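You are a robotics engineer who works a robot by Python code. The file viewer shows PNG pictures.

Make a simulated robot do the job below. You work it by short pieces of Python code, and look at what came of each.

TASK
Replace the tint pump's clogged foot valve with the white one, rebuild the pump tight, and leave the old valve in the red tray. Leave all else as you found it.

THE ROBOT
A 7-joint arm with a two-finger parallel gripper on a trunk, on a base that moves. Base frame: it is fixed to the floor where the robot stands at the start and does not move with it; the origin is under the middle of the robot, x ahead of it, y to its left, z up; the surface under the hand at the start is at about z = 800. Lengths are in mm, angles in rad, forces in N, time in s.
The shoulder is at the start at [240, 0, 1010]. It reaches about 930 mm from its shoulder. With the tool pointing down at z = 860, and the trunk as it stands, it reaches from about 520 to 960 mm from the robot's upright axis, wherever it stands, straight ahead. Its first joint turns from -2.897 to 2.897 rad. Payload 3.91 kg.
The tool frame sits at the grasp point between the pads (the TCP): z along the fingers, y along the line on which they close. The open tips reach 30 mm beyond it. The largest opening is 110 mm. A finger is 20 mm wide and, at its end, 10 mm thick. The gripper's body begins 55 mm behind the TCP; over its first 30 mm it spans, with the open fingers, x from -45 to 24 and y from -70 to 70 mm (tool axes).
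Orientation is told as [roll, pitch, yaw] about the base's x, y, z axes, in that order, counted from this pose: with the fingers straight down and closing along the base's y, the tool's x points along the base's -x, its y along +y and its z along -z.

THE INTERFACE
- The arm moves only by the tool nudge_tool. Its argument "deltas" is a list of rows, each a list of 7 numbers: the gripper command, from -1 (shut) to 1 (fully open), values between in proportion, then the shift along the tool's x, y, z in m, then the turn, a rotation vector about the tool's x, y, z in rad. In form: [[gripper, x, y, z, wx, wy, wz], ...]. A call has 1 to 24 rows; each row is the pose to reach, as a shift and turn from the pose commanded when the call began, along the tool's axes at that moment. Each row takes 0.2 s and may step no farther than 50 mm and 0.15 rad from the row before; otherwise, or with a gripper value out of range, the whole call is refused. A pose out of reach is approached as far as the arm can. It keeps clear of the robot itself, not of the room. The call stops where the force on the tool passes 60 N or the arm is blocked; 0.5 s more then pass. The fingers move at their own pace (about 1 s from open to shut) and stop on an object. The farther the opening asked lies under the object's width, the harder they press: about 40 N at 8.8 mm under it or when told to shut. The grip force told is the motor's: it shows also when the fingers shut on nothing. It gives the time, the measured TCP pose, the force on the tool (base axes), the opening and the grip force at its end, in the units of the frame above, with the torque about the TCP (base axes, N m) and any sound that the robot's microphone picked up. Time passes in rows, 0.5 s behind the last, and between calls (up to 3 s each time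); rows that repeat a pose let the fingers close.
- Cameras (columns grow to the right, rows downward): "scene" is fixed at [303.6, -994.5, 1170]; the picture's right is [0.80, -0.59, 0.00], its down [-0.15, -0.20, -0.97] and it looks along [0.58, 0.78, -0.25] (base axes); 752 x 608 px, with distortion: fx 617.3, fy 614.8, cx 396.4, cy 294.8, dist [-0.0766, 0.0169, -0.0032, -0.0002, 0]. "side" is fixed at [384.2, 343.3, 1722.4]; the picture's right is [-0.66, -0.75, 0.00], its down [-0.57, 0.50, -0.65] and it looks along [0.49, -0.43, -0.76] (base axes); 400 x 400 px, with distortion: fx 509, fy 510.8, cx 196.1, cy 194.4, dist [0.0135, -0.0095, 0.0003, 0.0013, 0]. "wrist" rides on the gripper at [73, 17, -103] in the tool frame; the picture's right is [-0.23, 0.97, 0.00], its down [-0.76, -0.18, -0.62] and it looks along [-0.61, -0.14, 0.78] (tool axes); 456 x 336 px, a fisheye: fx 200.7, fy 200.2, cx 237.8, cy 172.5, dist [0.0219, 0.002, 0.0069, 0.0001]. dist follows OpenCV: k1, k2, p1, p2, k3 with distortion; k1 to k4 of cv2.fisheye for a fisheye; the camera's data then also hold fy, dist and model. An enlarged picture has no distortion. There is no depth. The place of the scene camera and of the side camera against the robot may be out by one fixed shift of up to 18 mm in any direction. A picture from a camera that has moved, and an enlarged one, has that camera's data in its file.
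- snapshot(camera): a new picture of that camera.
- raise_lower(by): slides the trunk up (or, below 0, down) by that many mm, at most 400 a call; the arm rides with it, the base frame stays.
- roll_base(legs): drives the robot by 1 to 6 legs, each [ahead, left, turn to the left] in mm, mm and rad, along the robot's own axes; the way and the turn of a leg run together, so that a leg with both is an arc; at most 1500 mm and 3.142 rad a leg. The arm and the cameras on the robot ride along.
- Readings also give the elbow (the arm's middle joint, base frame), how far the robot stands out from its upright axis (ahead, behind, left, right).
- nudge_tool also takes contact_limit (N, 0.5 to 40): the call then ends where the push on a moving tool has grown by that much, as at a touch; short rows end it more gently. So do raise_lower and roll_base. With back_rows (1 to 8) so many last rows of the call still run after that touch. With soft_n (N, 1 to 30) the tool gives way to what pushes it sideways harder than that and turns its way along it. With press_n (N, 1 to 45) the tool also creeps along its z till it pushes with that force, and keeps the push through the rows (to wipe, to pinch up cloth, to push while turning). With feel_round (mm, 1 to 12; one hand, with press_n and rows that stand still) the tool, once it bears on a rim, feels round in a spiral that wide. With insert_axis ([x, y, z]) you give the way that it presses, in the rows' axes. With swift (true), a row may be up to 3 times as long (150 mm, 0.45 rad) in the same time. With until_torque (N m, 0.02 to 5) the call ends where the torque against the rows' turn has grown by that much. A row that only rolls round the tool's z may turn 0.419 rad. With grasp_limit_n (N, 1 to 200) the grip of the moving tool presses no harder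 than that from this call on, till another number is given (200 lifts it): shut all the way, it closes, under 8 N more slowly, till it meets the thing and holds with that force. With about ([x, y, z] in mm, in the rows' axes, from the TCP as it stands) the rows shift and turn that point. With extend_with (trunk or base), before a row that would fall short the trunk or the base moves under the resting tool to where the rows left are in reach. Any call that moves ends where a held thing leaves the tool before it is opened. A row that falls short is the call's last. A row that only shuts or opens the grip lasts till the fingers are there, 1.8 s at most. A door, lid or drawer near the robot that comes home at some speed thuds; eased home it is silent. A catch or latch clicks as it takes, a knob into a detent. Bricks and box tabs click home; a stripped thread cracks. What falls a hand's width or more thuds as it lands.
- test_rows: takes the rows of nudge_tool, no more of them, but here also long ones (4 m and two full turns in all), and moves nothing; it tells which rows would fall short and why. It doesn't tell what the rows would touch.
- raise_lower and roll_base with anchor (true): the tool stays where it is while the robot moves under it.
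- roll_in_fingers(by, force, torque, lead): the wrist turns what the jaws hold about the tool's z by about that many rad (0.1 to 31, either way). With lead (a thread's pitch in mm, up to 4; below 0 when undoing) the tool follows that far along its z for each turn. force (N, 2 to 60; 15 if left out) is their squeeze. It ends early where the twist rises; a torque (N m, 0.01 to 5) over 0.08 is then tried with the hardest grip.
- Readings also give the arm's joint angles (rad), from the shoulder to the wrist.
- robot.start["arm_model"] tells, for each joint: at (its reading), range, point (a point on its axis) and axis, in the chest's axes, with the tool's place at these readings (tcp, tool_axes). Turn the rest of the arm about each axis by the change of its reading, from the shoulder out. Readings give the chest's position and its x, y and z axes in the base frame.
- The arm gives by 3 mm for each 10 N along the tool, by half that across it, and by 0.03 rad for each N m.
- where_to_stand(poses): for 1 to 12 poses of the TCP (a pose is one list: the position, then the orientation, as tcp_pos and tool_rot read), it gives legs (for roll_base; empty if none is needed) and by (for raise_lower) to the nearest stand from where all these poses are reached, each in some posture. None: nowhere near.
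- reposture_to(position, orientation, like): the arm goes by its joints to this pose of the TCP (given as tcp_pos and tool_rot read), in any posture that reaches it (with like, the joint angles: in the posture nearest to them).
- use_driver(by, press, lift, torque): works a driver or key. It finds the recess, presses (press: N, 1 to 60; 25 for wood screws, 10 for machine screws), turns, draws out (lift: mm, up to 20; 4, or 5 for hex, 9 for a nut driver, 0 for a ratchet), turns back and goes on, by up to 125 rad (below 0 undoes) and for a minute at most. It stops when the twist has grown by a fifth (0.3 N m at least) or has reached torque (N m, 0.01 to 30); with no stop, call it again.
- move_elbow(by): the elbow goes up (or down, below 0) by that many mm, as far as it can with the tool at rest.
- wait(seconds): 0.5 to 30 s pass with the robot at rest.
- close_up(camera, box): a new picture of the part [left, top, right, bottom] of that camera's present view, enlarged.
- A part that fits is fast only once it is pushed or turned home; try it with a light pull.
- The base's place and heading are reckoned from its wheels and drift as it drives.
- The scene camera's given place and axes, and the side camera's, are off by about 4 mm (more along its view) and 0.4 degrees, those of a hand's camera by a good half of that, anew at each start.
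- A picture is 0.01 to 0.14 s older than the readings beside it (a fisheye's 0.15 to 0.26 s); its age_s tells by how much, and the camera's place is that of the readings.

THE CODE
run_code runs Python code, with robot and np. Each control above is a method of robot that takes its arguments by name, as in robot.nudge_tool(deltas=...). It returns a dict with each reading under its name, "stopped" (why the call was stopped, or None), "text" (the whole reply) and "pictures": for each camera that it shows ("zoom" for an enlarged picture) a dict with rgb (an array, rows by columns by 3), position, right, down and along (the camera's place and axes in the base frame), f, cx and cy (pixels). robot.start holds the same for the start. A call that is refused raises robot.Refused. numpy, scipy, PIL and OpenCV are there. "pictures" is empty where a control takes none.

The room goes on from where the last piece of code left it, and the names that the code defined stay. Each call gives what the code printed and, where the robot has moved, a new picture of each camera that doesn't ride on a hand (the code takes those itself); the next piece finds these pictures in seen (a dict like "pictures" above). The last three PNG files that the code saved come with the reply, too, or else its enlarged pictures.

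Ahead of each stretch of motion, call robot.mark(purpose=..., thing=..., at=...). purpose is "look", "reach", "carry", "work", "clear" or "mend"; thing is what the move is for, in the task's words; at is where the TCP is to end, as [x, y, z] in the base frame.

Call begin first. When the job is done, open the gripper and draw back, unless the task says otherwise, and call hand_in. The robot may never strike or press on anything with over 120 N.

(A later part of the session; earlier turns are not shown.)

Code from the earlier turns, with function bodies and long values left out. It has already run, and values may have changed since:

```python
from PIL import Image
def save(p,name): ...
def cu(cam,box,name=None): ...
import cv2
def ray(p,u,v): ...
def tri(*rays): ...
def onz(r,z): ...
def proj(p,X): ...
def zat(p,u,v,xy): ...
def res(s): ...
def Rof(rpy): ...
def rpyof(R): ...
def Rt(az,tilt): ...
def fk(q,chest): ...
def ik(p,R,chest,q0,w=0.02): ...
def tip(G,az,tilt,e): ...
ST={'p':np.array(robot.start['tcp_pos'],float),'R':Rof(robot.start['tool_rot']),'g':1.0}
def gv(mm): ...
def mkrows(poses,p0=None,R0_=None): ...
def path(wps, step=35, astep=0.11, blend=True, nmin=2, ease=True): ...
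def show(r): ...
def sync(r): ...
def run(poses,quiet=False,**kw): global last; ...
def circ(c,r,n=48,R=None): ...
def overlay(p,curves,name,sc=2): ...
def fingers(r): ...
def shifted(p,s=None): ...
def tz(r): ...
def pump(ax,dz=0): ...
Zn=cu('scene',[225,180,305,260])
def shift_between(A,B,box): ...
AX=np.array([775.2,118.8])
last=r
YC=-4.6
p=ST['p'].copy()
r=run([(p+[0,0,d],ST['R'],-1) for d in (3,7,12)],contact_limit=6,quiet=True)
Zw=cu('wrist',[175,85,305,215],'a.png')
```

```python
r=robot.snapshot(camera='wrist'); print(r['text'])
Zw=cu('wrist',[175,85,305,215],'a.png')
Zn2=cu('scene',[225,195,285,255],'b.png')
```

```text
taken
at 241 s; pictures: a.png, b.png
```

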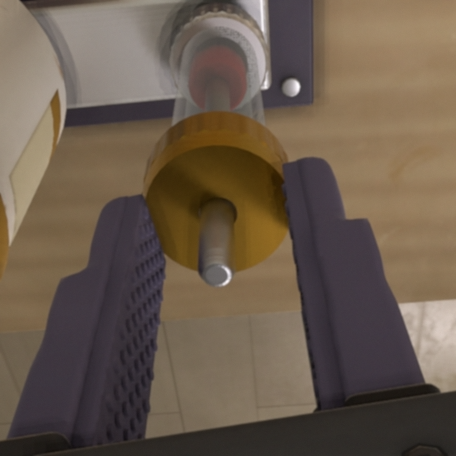

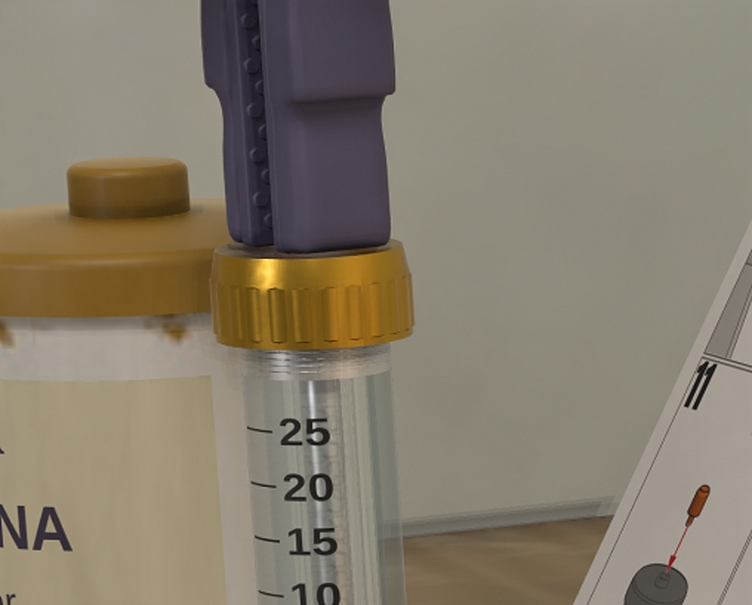

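```python
robot.mark(purpose='mend',thing='pump cap: grip again and undo',at=[775,118,1017])
sync(last)
r=run([(ST['p'],ST['R'],gv(48))],quiet=True); show(r)
r=run(path([([775.0,118.0,1016.5],Rt(-3.4,0),gv(46))],step=10,astep=0.12),quiet=True); show(r)
r=robot.roll_in_fingers(by=-6.0,force=20,lead=-1.5); print(r['text']); last=r
Zw=cu('wrist',[175,85,305,215],'b.png')
Zn2=cu('scene',[225,180,305,260],'a.png')
```

```text
{'time': 241.7, 'stopped': None, 'tcp_pos': [775.2, 117.4, 1034.6], 'tool_rot': [0.0, -0.002, -3.059], 'ft_force': [-0.6, -0.2, 1.3], 'wrist_torque': [-0.01, -0.01, 0.01], 'finger_gap': 48.1, 'grip_force': 0.0, 'joint angles': [-1.627, 1.787, 1.454, 2.096, 1.325, 1.564, -0.557], 'elbow': [439.1, 254.1, 1235.2]}
{'time': 243.3, 'stopped': None, 'tcp_pos': [775.5, 117.6, 1016.1], 'tool_rot': [-0.005, 0.002, 2.882], 'ft_force': [-0.5, -0.4, -0.2], 'wrist_torque': [0.01, -0.01, 0.0], 'finger_gap': 46.0, 'grip_force': 0.0, 'joint angles': [-1.623, 1.742, 1.477, 2.112, 1.382, 1.564, -0.23], 'elbow': [440.3, 255.4, 1215.6]}
time: 285.9
tcp_pos: [775.3, 119.2, 1019.8]
tool_rot: [-0.001, -0.003, 2.556]
ft_force: [0.2, 0.6, -0.5]
mean force: [-0.09, -0.11, -0.02]
wrist_torque: [0.0, -0.02, 0.01]
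finger_gap: 56.0
grip_force: 0.1
joint angles: [-1.592, 1.55, 1.36, 2.107, 1.48, 1.766, 0.07]
elbow: [450.4, 259.4, 1150.4]
trunk travel left (down, up): [-668.0, 15.0]
robot x, y, heading: [186.8, -100.7, 0.008]
stands out: [666.0, 340.0, 425.0, 340.0]
chest position: [326.6, -100.0, 1152.5]
chest axes: [[1.0, 0.0058, 0.0], [-0.0058, 1.0, 0.0], [0.0, 0.0, 1.0]]
fingers rolled: -6.004
strokes: 5
at 286 s; pictures: scene, side, b.png, a.png
```

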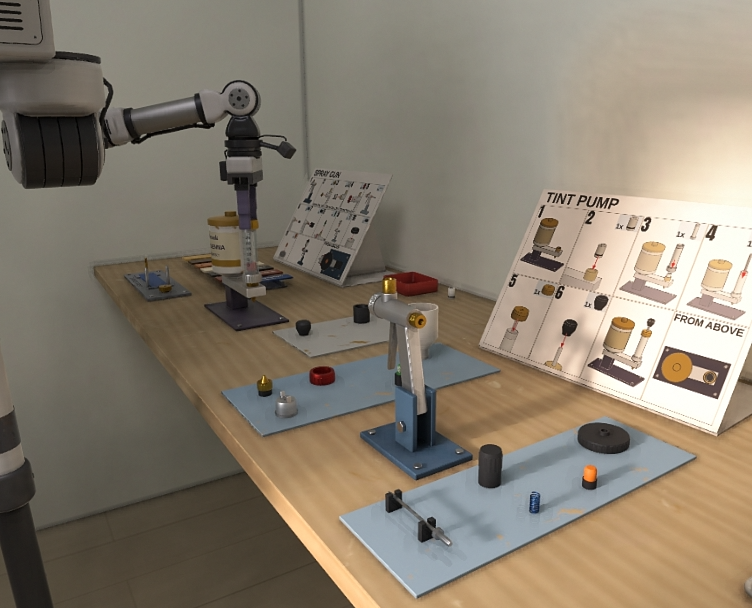

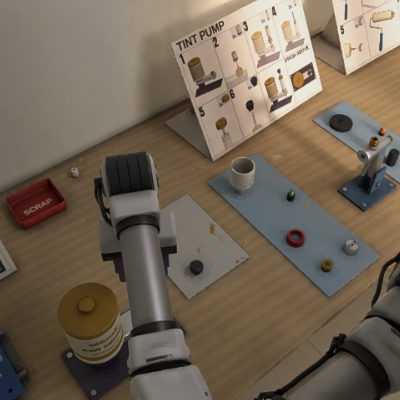

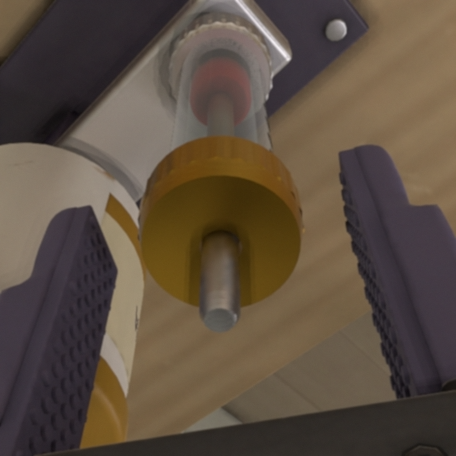

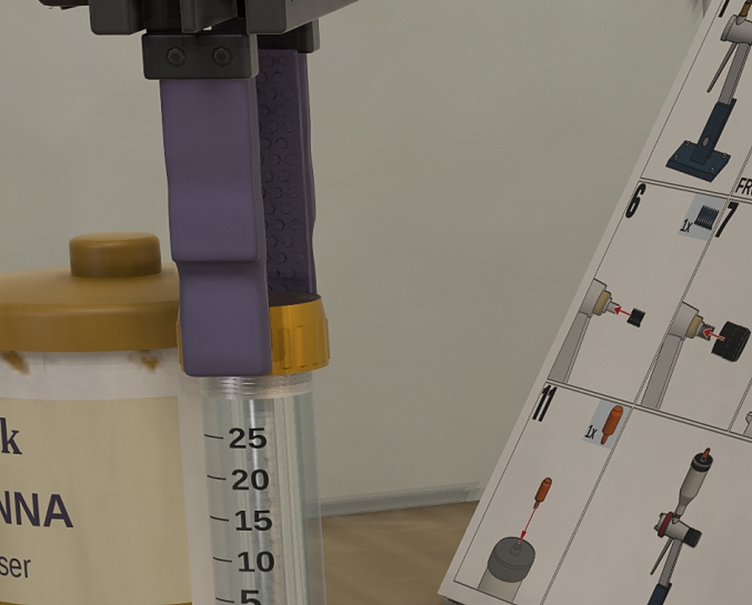

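```python
def up(p,name,box=None,sc=2,gam=0.75):
    im=np.asarray(p['rgb']).astype(np.uint8)
    if box: im=im[box[1]:box[3],box[0]:box[2]]
    im=cv2.resize(im,None,fx=sc,fy=sc,interpolation=cv2.INTER_CUBIC)
    Image.fromarray((255*(im/255.)**gam).astype(np.uint8)).save(name)
up(Zn2,'a.png',(150,250,370,430),4)
up(Zn,'b.png',(150,280,370,460),4)
Zw=cu('wrist',[210,105,270,165]); up(Zw,'c.png')
```

```text
at 286 s; pictures: a.png, b.png, c.png
```

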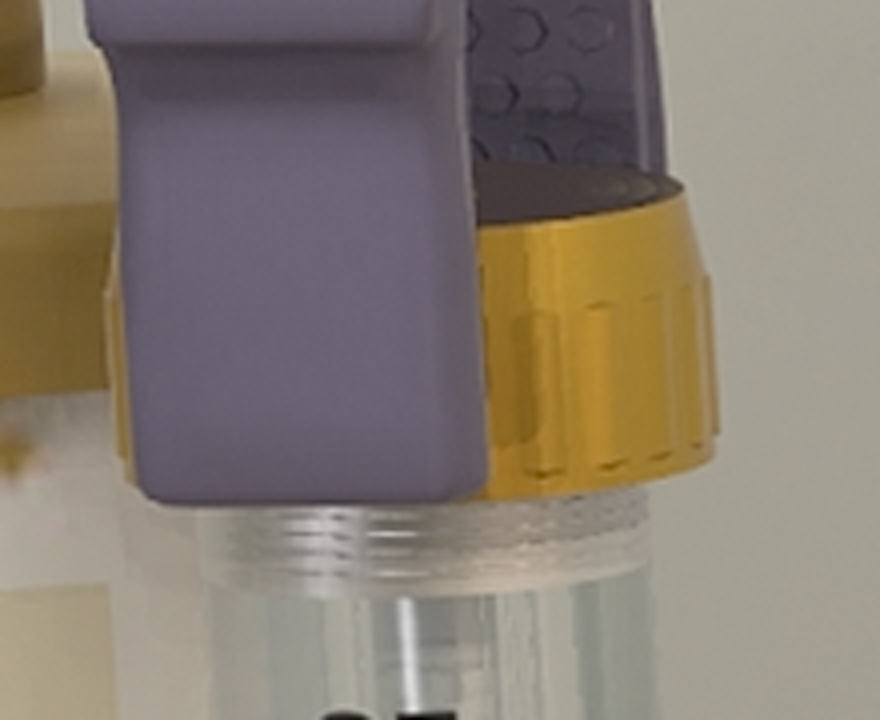

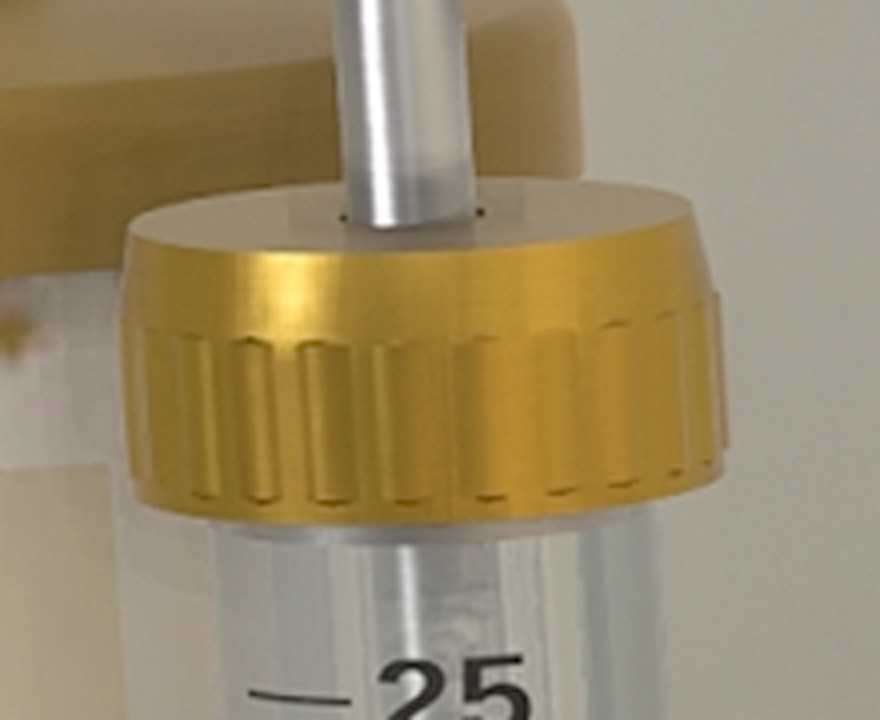

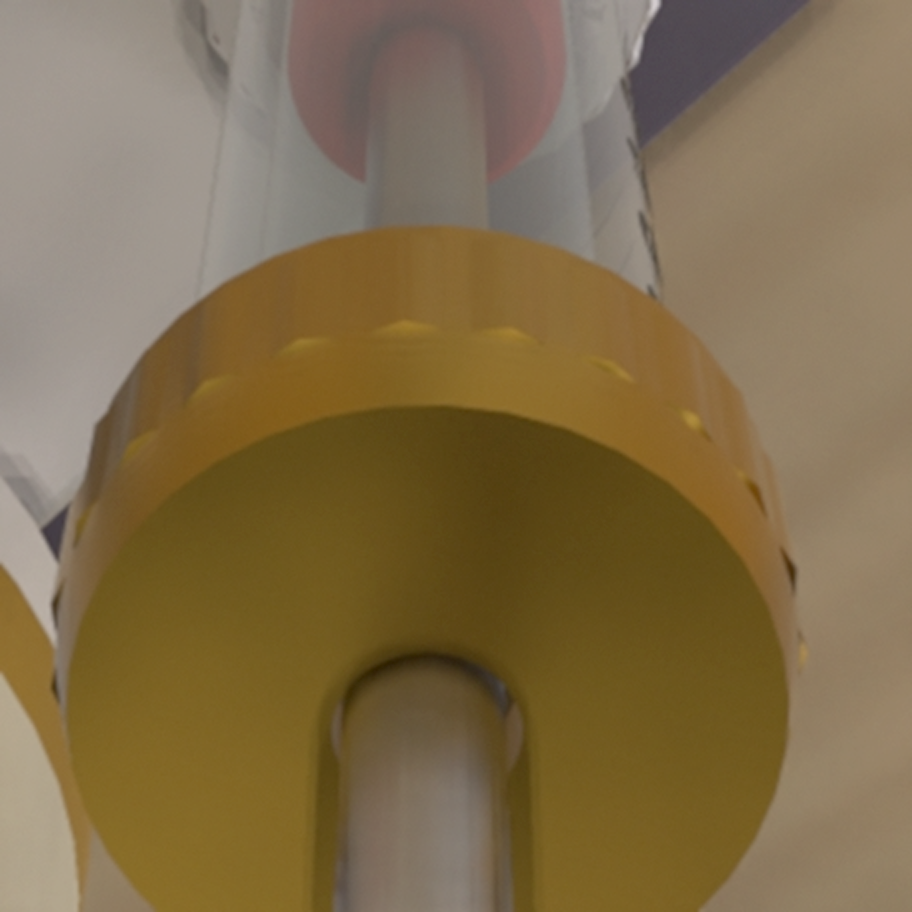

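```python
sync(last); ST['g']=gv(56)
robot.mark(purpose='mend',thing='pump cap: turn and pull off',at=[775,118,1022])
Y0=2.556
p=np.array([775.0,118.3,1017.0])
r=run([(p,Rt(Y0,0),gv(44))],quiet=True)
r=run([(p,Rt(Y0,0),-1)],quiet=True); show(r)
Za=cu('wrist',[205,105,275,175])
r=run([(p,Rt(Y0+a,0),-1) for a in (0.06,0.13,0.2,0.2)],quiet=True); show(r)
Zb=cu('wrist',[205,105,275,175])
r=run([(p+[0,0,2],Rt(Y0+a,0),-1) for a in (0.2,0.2,0.2)],quiet=True); show(r); print(r.get('mean force'))
Image.fromarray(np.hstack([Za['rgb'],Zb['rgb']]).astype(np.uint8)).save('b.png')
Zn2=cu('scene',[225,180,305,260],'a.png')
```

```text
{'time': 287.7, 'stopped': None, 'tcp_pos': [774.2, 118.4, 1017.4], 'tool_rot': [-0.002, -0.003, 2.558], 'ft_force': [1.6, 2.6, 0.5], 'wrist_torque': [-0.02, 0.02, -0.02], 'finger_gap': 35.9, 'grip_force': 39.9, 'joint angles': [-1.599, 1.578, 1.379, 2.11, 1.468, 1.737, 0.07], 'elbow': [448.4, 260.0, 1161.2]}
{'time': 288.7, 'stopped': None, 'tcp_pos': [774.8, 118.1, 1017.3], 'tool_rot': [-0.003, -0.003, 2.733], 'ft_force': [2.9, 3.8, -0.3], 'wrist_torque': [-0.03, -0.03, -0.71], 'finger_gap': 36.4, 'grip_force': 39.7, 'joint angles': [-1.609, 1.642, 1.421, 2.11, 1.436, 1.665, -0.098], 'elbow': [445.3, 258.5, 1185.7]}
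{'time': 289.4, 'stopped': None, 'tcp_pos': [774.3, 118.1, 1018.2], 'tool_rot': [-0.006, 0.002, 2.757], 'ft_force': [3.2, 1.2, -1.5], 'wrist_torque': [0.04, -0.08, 0.0], 'finger_gap': 36.2, 'grip_force': 40.1, 'joint angles': [-1.613, 1.644, 1.417, 2.112, 1.433, 1.663, -0.12], 'elbow': [442.3, 260.6, 1184.5]}
[3.06, 1.62, -3.03]
at 289 s; pictures: scene, side, b.png, a.png
```

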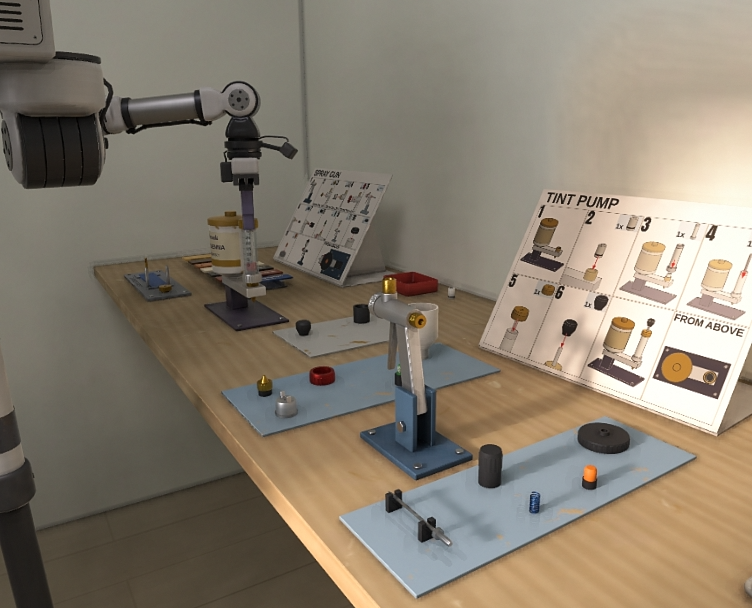

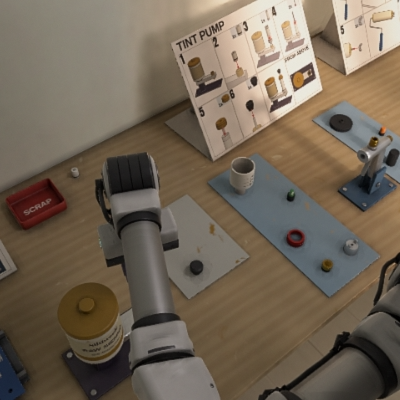

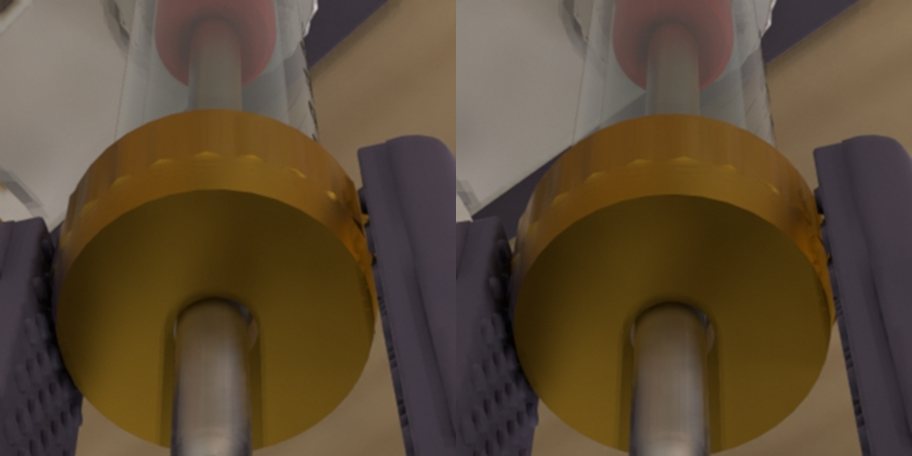

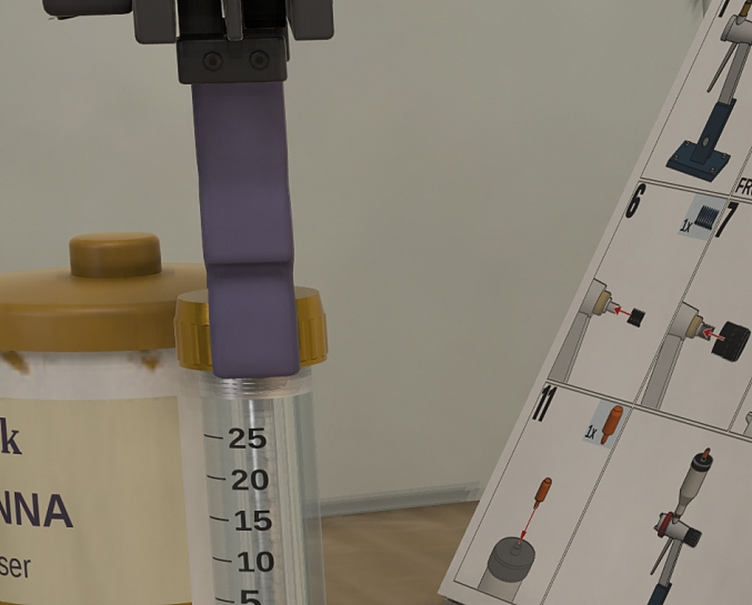

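```python
p=ST['p'].copy(); R=ST['R']
r=run([(p+[0.5,0.3,d],R,-1) for d in (1,2,3.5,5,7,9,11,11)],contact_limit=10,quiet=True); show(r)
Zn2=cu('scene',[225,180,305,260],'a.png')
```

```text
{'time': 291.2, 'stopped': None, 'tcp_pos': [774.6, 119.2, 1029.1], 'tool_rot': [-0.003, -0.002, 2.756], 'ft_force': [-0.3, -0.4, -1.5], 'wrist_torque': [-0.02, 0.01, -0.01], 'finger_gap': 36.2, 'grip_force': 39.9, 'joint angles': [-1.607, 1.66, 1.395, 2.1, 1.407, 1.681, -0.117], 'elbow': [447.9, 258.9, 1189.3]}
at 291 s; pictures: scene, side, a.png
```

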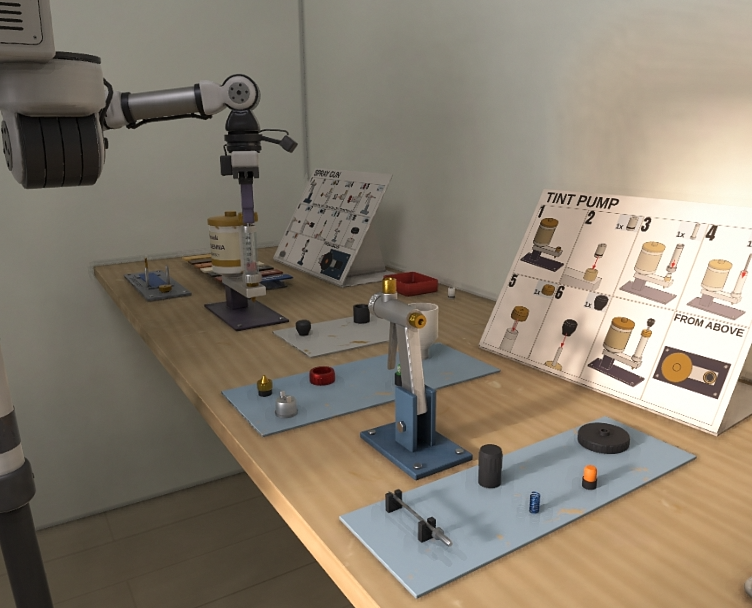

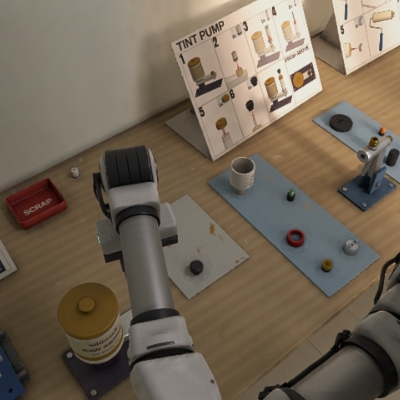

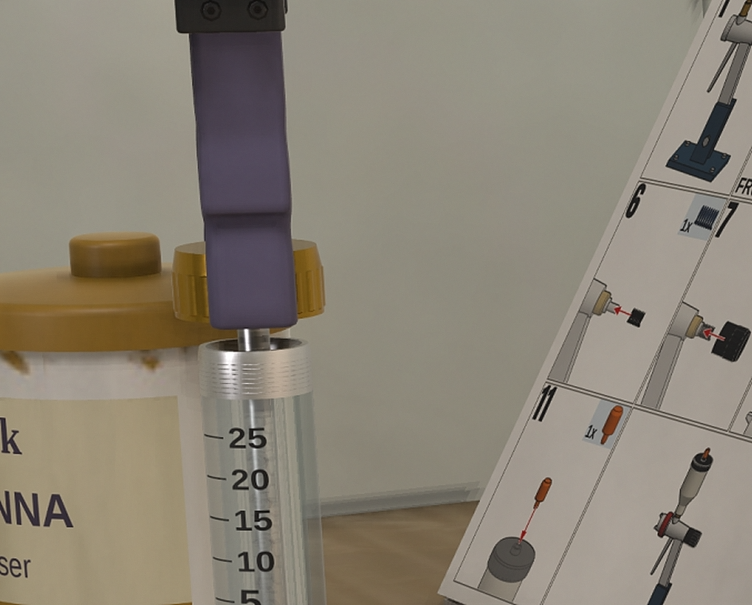

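```python
CP=np.array([812.,-92.]); YCP=2.756
robot.mark(purpose='carry',thing='pump cap, to the mat',at=[812,-92,834])
p=ST['p'].copy(); R=ST['R']
ps=[(p+[0,0,d],R,-1) for d in (6,16,28,38)]
ST0=dict(ST); ST['p']=ps[-1][0]
ps+=path([([785,60,1062],R,-1),([805,-60,950],Rt(YCP,0),-1),([*CP,841],Rt(YCP,0),-1)],step=38)
ST.update(ST0)
r=run(ps,quiet=True); show(r)
r=run([([*CP,z],ST['R'],-1) for z in (838,835.5,833,830.5)],contact_limit=2.5,quiet=True)
CPP=(np.array(last['tcp_pos']),Rof(last['tool_rot']))
Zn2=cu('scene',[270,290,370,370],'b.png')
```

```text
{'time': 294.8, 'stopped': None, 'tcp_pos': [811.5, -92.6, 840.8], 'tool_rot': [-0.003, -0.004, 2.756], 'ft_force': [-0.8, -0.6, -0.8], 'wrist_torque': [-0.02, -0.03, -0.02], 'finger_gap': 36.2, 'grip_force': 40.2, 'joint angles': [-1.093, 1.499, 1.847, 2.164, 1.787, 1.389, -0.71], 'elbow': [622.4, 203.1, 1121.0]}
time: 296.2
tcp_pos: [811.6, -93.2, 835.2]
tool_rot: [-0.003, -0.002, 2.756]
ft_force: [0.5, 1.1, 0.0]
wrist_torque: [0.0, 0.04, 0.02]
finger_gap: 36.2
grip_force: 39.7
joint angles: [-1.089, 1.491, 1.859, 2.155, 1.801, 1.381, -0.71]
elbow: [620.0, 200.7, 1116.1]
joints allow a turn about the tool's z of: [3.665, -2.443]
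trunk travel left (down, up): [-670.0, 13.0]
robot x, y, heading: [186.8, -100.7, 0.008]
stands out: [714.0, 340.0, 368.0, 340.0]
chest position: [326.6, -100.7, 1154.5]
chest axes: [[1.0, 0.0058, 0.0], [-0.0058, 1.0, 0.0], [0.0, 0.0, 1.0]]
stopped in row 4: the force on the tool changed by as much as was asked; the commanded pose now lies on the row's line, as far along as the tool got
at 296 s; pictures: scene, side, b.png
```

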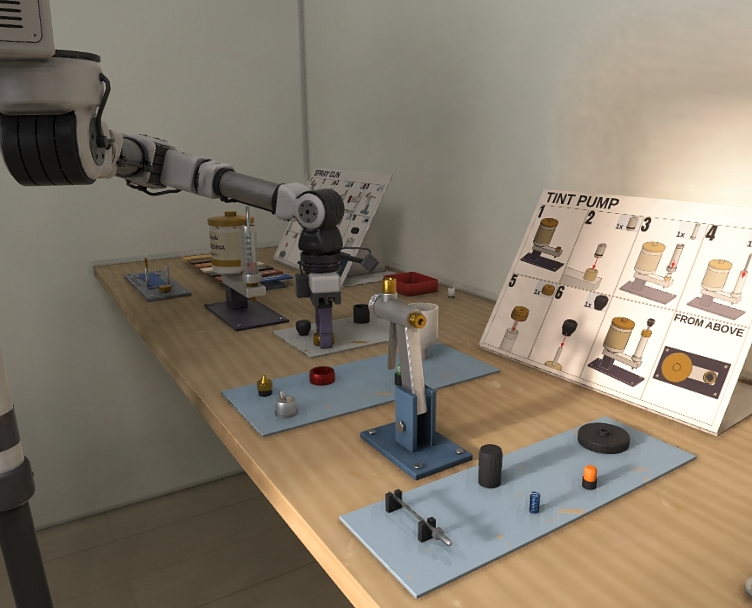

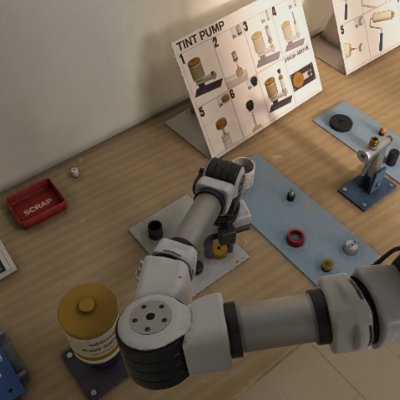

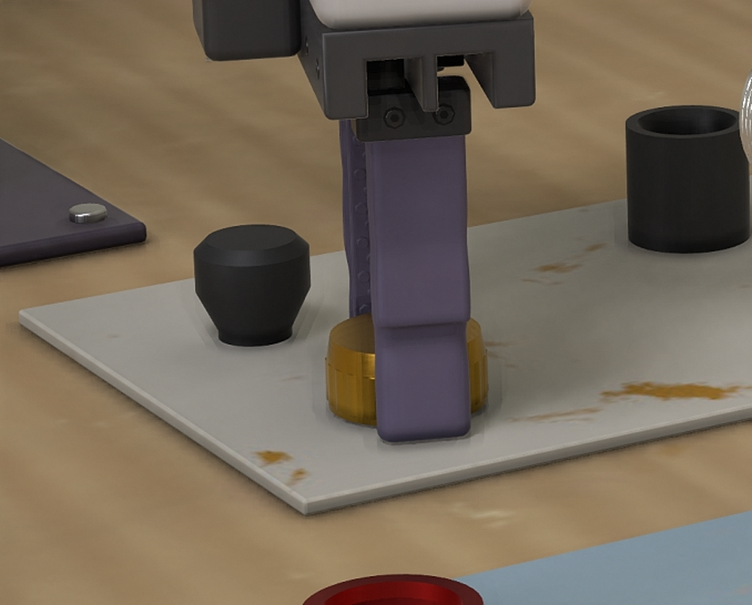

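```python
robot.mark(purpose='clear',thing='pump cap',at=[812,-93,890])
r=run([(ST['p'],ST['R'],gv(48))],quiet=True)
robot.mark(purpose='reach',thing='piston rod',at=[775,119,1030])
YR=2.6
r=run(path([([811,-90,890],Rt(YCP,0),gv(48)),([798,-10,1025],Rt(2.7,0),gv(40)),([780,95,1072],Rt(YR,0),gv(30)),([775,118.6,1060],Rt(YR,0),gv(28)),([775,118.6,1030],Rt(YR,0),gv(22))],step=36,astep=0.12),quiet=True); show(r)
Zw=cu('wrist',[185,95,295,205])
overlay(Zw,[circ([*AX,993.3],14),circ([*AX,1028],3.5),circ([*AX,920],10)]+fingers(last),'a.png')
Zn2=cu('scene',[225,180,305,260],'b.png')
```

```text
{'time': 300.6, 'stopped': None, 'tcp_pos': [773.5, 121.4, 1030.1], 'tool_rot': [0.004, 0.007, 2.597], 'ft_force': [-0.1, 0.5, 0.1], 'wrist_torque': [-0.03, 0.0, -0.03], 'finger_gap': 22.1, 'grip_force': 0.1, 'joint angles': [-1.62, 1.66, 1.395, 2.098, 1.401, 1.67, 0.054], 'elbow': [439.9, 261.6, 1190.4]}
at 301 s; pictures: scene, side, a.png, b.png
```

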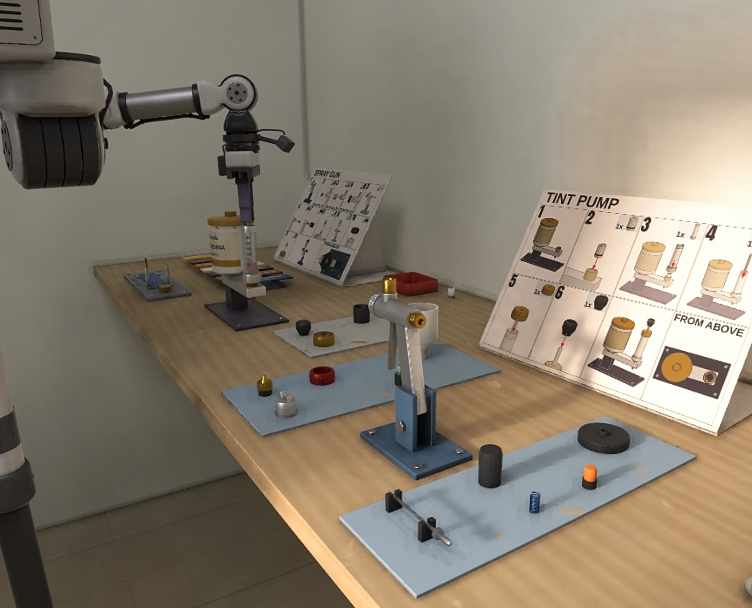

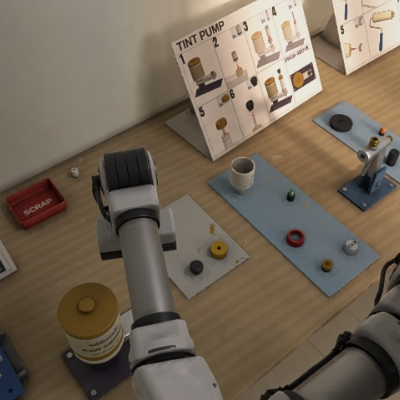

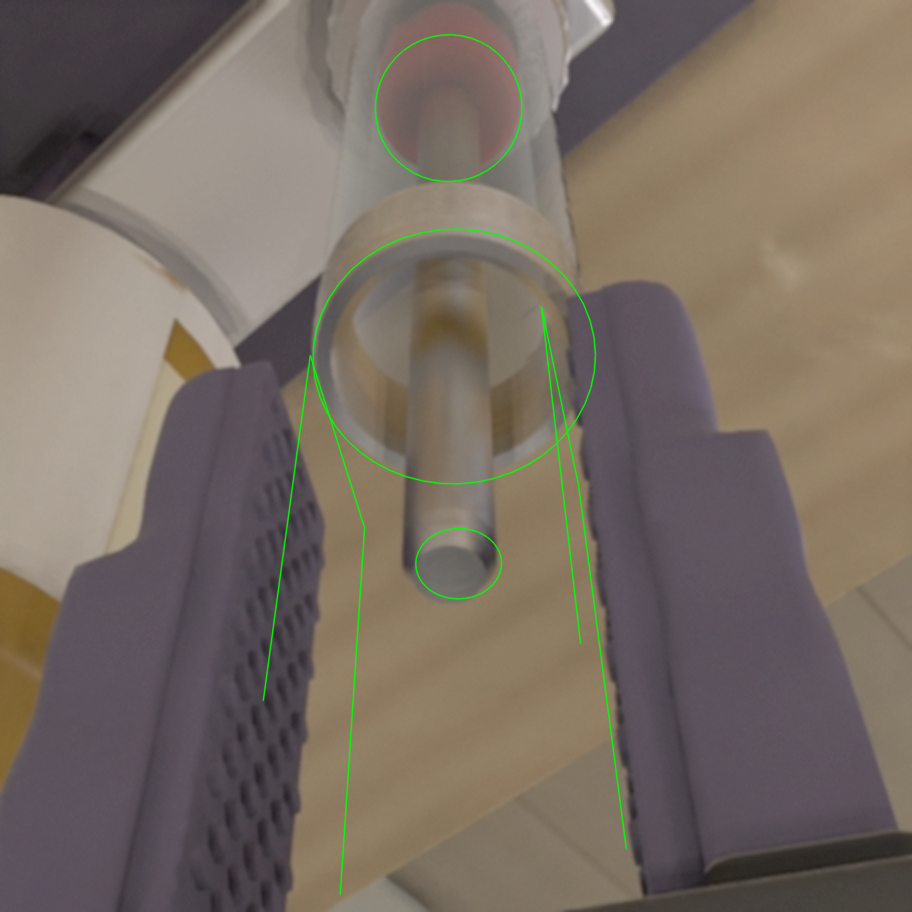

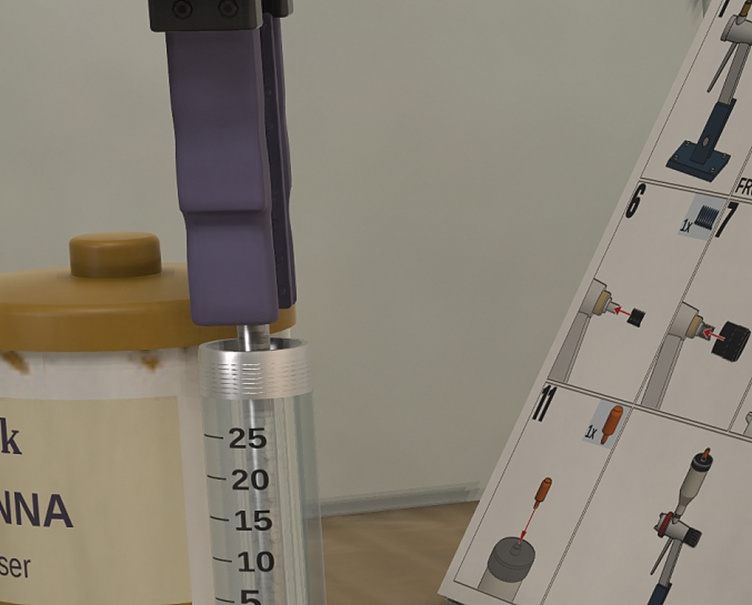

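```python
sync(last)
p=np.array([775.0,118.8,1030.]); R=Rt(YR,0)
r=run([(p,R,gv(15)),(p,R,-1)],quiet=True); show(r)
robot.mark(purpose='carry',thing='piston, to the holder',at=[938,-21,931])
r=run([(p+[0,0,d],R,-1) for d in (3,8,14)],contact_limit=8,quiet=True); show(r)
if not r['stopped']:
    r=run([(p+[0,0,d],R,-1) for d in (24,40,58,76,92,102,106,106)],quiet=True); show(r)
Zw=cu('wrist',[195,70,285,160])
T=np.array(last['tcp_pos'])
overlay(Zw,[circ([*AX,993.3],14),circ(T-[0,0,110],10)]+fingers(last),'a.png')
Zn2=cu('scene',[200,140,320,260],'b.png')
```

```text
{'time': 301.3, 'stopped': None, 'tcp_pos': [776.0, 118.0, 1028.5], 'tool_rot': [0.0, -0.005, 2.606], 'ft_force': [-0.3, 0.4, 0.6], 'wrist_torque': [0.07, 0.05, -0.02], 'finger_gap': 7.5, 'grip_force': 39.8, 'joint angles': [-1.606, 1.667, 1.401, 2.098, 1.403, 1.674, 0.033], 'elbow': [446.9, 258.7, 1193.9]}
{'time': 302.4, 'stopped': None, 'tcp_pos': [775.2, 118.7, 1041.8], 'tool_rot': [-0.003, -0.007, 2.607], 'ft_force': [-2.3, 0.9, -0.2], 'wrist_torque': [0.07, 0.12, 0.01], 'finger_gap': 7.5, 'grip_force': 40.1, 'joint angles': [-1.602, 1.684, 1.375, 2.087, 1.375, 1.689, 0.033], 'elbow': [446.0, 258.3, 1199.2]}
{'time': 304.0, 'stopped': None, 'tcp_pos': [777.2, 117.5, 1135.0], 'tool_rot': [-0.002, -0.001, 2.605], 'ft_force': [0.0, 0.2, -0.4], 'wrist_torque': [-0.01, 0.01, 0.02], 'finger_gap': 7.5, 'grip_force': 40.4, 'joint angles': [-1.597, 1.829, 1.236, 1.991, 1.194, 1.758, 0.068], 'elbow': [446.8, 242.8, 1259.9]}
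at 304 s; pictures: scene, side, a.png, b.png
```

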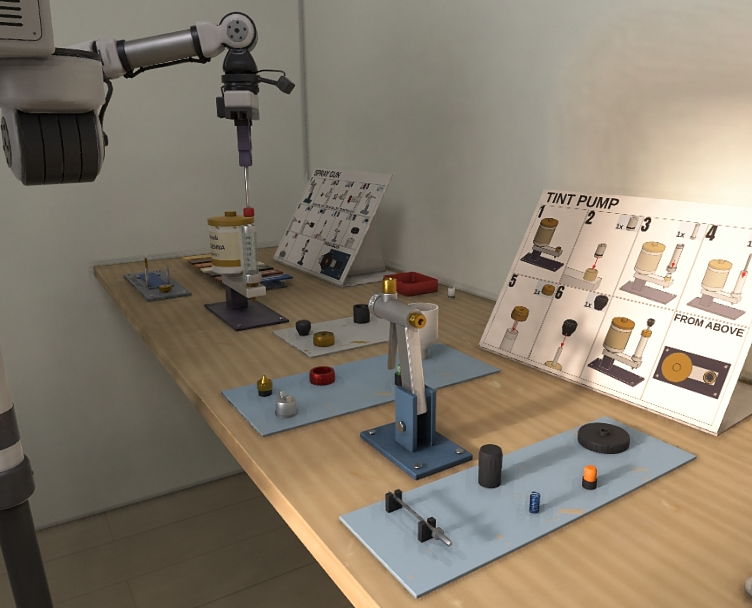

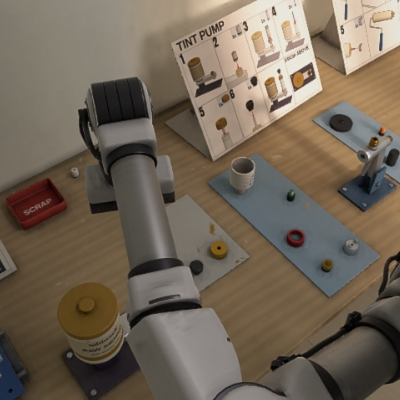

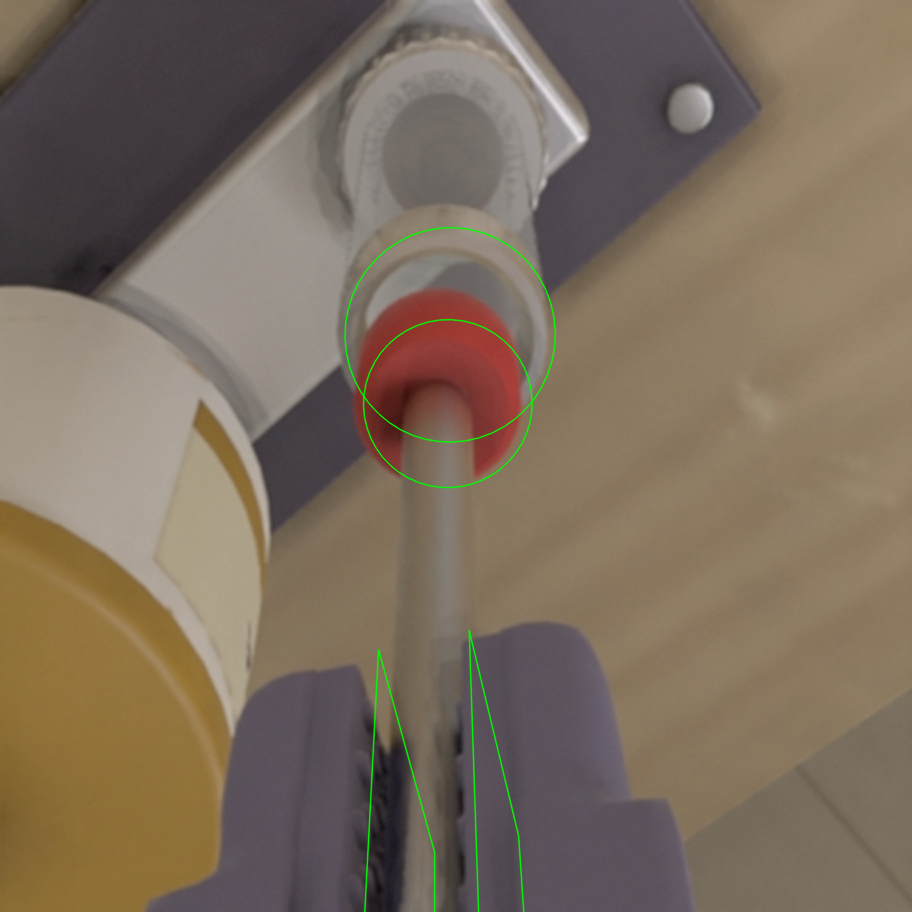

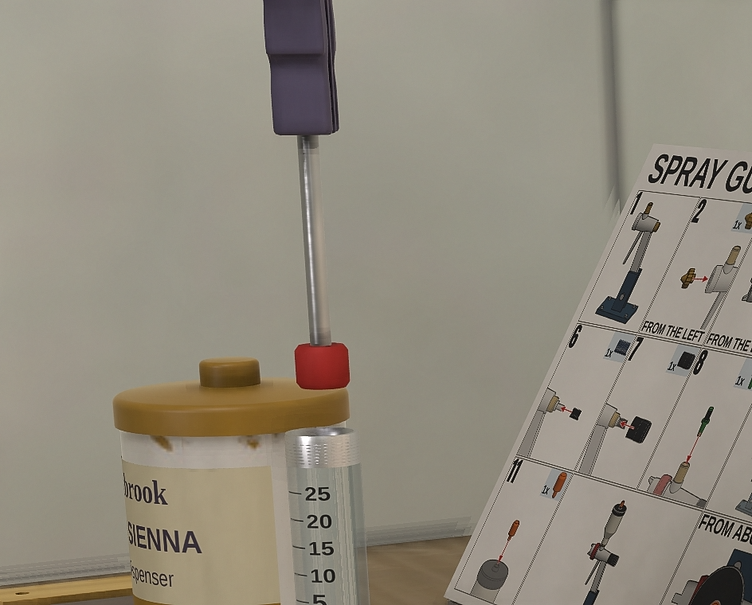

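```python
sync(last)
HO=np.array([938.3,-20.3]); R=Rt(YR,0)
ps=path([([830,70,1115],R,-1),([925,-10,1015],R,-1),([*HO,970],R,-1)],step=36); ps+= [ps[-1]]
r=run(ps,quiet=True); show(r)
Zw=cu('wrist',[205,75,275,145])
T=np.array(last['tcp_pos'])
overlay(Zw,[circ([*HO,836],16),circ([*HO,836],12.3),circ(T-[0,0,108],10)],'a.png')
Zn2=shifted(cu('scene',[330,250,400,330]))
overlay(Zn2,[circ([*HO,836],16),circ(T-[0,0,108],10),circ(T-[0,0,123],10)],'b.png',1)
```

```text
{'time': 306.4, 'stopped': None, 'tcp_pos': [938.1, -20.0, 968.4], 'tool_rot': [0.001, -0.003, 2.599], 'ft_force': [0.1, 0.4, -0.6], 'wrist_torque': [-0.04, 0.01, 0.03], 'finger_gap': 7.5, 'grip_force': 39.2, 'joint angles': [-1.018, 1.693, 1.634, 1.74, 1.461, 1.492, -0.168], 'elbow': [642.0, 188.0, 1196.4]}
at 306 s; pictures: scene, side, a.png, b.png
```

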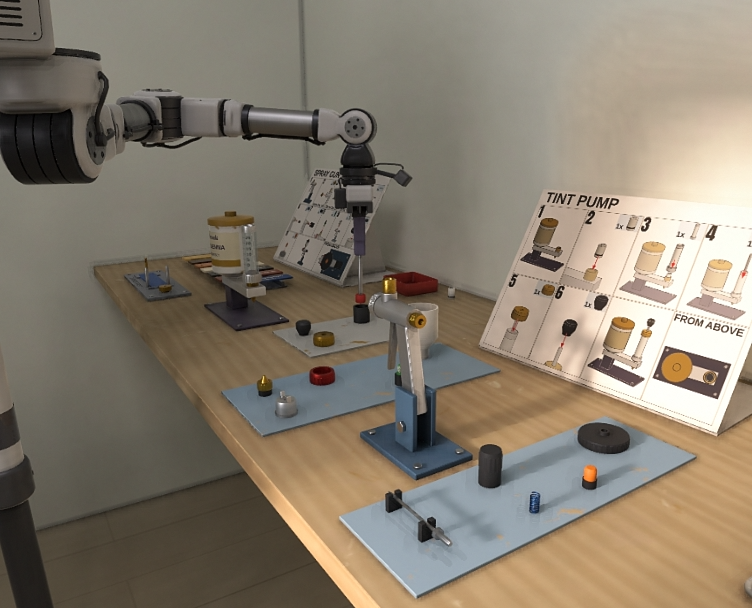

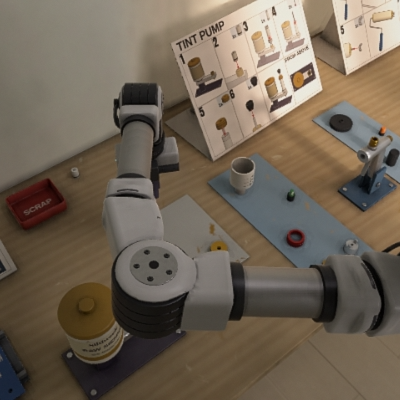

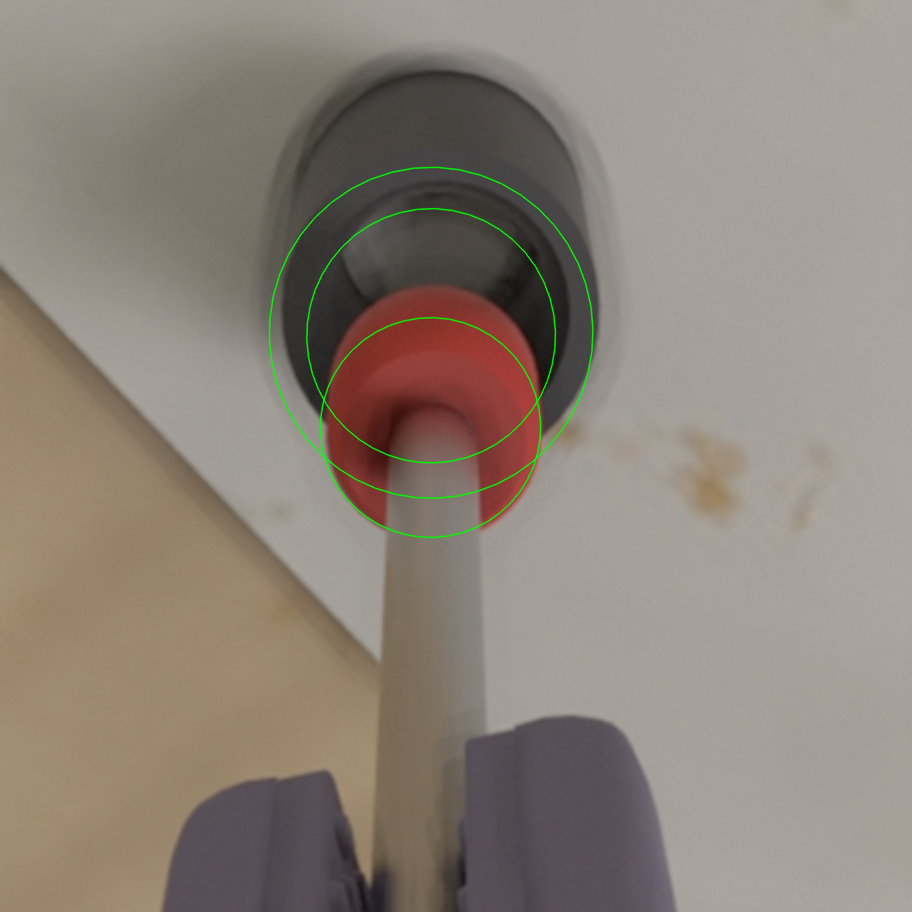

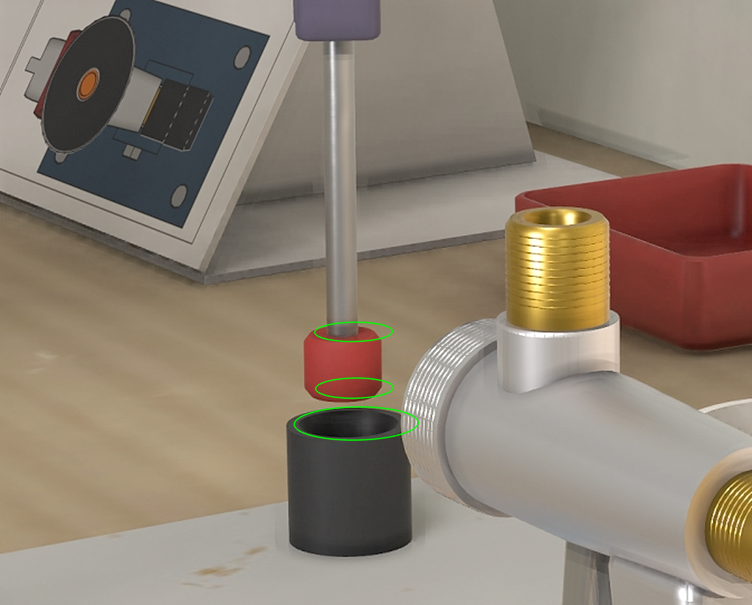

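```python
sync(last)
HO=np.array([938.7,-21.7])
r=run([([*HO,z],R,-1) for z in (964,959,954,949,944,939,935,932,929,926,923)],contact_limit=3,quiet=True)
Zn2=cu('scene',[330,250,400,330],'b.png')
```

```text
time: 309.1
tcp_pos: [937.1, -21.8, 927.7]
tool_rot: [0.0, -0.001, 2.599]
ft_force: [0.3, 0.3, 0.5]
wrist_torque: [0.09, -0.03, 0.0]
finger_gap: 7.5
grip_force: 40.4
joint angles: [-1.007, 1.646, 1.693, 1.744, 1.518, 1.44, -0.18]
elbow: [646.6, 186.9, 1178.7]
joints allow a turn about the tool's z of: [3.142, -2.793]
trunk travel left (down, up): [-672.0, 11.0]
robot x, y, heading: [186.8, -100.7, 0.008]
stands out: [830.0, 340.0, 357.0, 340.0]
chest position: [325.7, -100.2, 1156.4]
chest axes: [[1.0, 0.0058, 0.0002], [-0.0058, 1.0, 0.0], [-0.0002, 0.0, 1.0]]
stopped in row 11: the force on the tool changed by as much as was asked; the commanded pose now lies on the row's line, as far along as the tool got
at 309 s; pictures: scene, side, b.png
```

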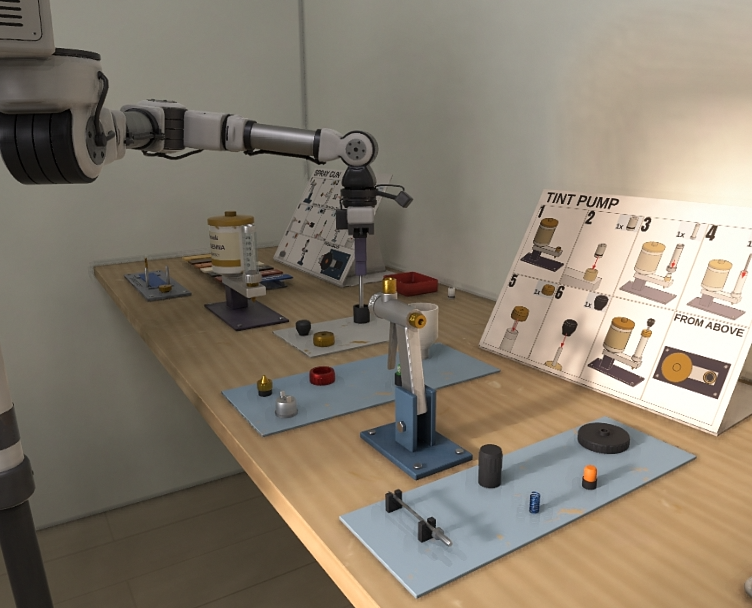

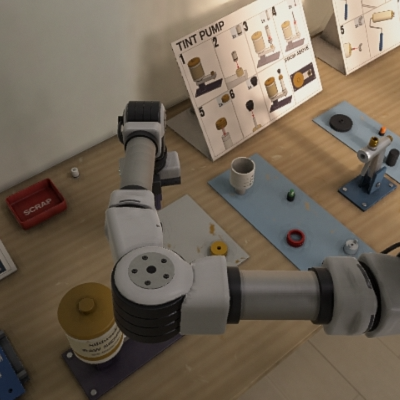

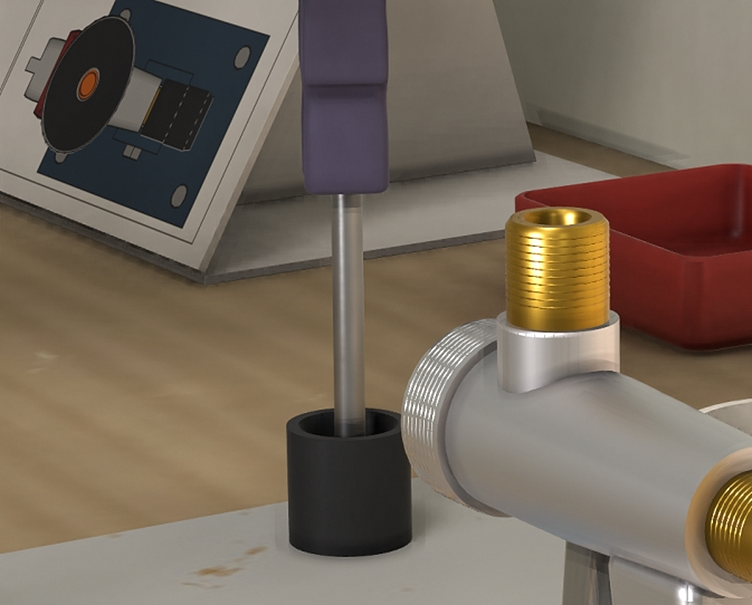

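```python
PSP=(np.array(last['tcp_pos']),Rof(last['tool_rot']))
robot.mark(purpose='clear',thing='piston',at=[937,-22,975])
r=run([(ST['p'],ST['R'],gv(24))],quiet=True)
robot.mark(purpose='reach',thing='pump barrel',at=[775,119,988])
YB=2.2
ps=path([([936.5,-21.3,972],Rt(YR,0),gv(30)),([870,40,1030],Rt(2.45,0),gv(42)),([785,110,1040],Rt(2.25,0),gv(44)),([775,118.8,1022],Rt(YB,0),gv(44)),([775,118.8,988],Rt(YB,0),gv(40))],step=32,astep=0.12)
r=run(ps,quiet=True); show(r)
Zw=cu('wrist',[185,95,295,205])
overlay(Zw,[circ([*AX,993.3],14),circ([*AX,897],18.4)]+fingers(last),'a.png')
Zn2=cu('scene',[200,170,380,330],'b.png')
```

```text
{'time': 313.0, 'stopped': None, 'tcp_pos': [774.7, 119.3, 988.8], 'tool_rot': [-0.001, 0.003, 2.2], 'ft_force': [-0.6, 0.0, 1.0], 'wrist_torque': [0.01, -0.01, -0.02], 'finger_gap': 40.5, 'grip_force': 0.0, 'joint angles': [-1.62, 1.682, 1.531, 2.122, 1.454, 1.545, 0.445], 'elbow': [439.5, 256.8, 1197.7]}
at 313 s; pictures: scene, side, a.png, b.png
```

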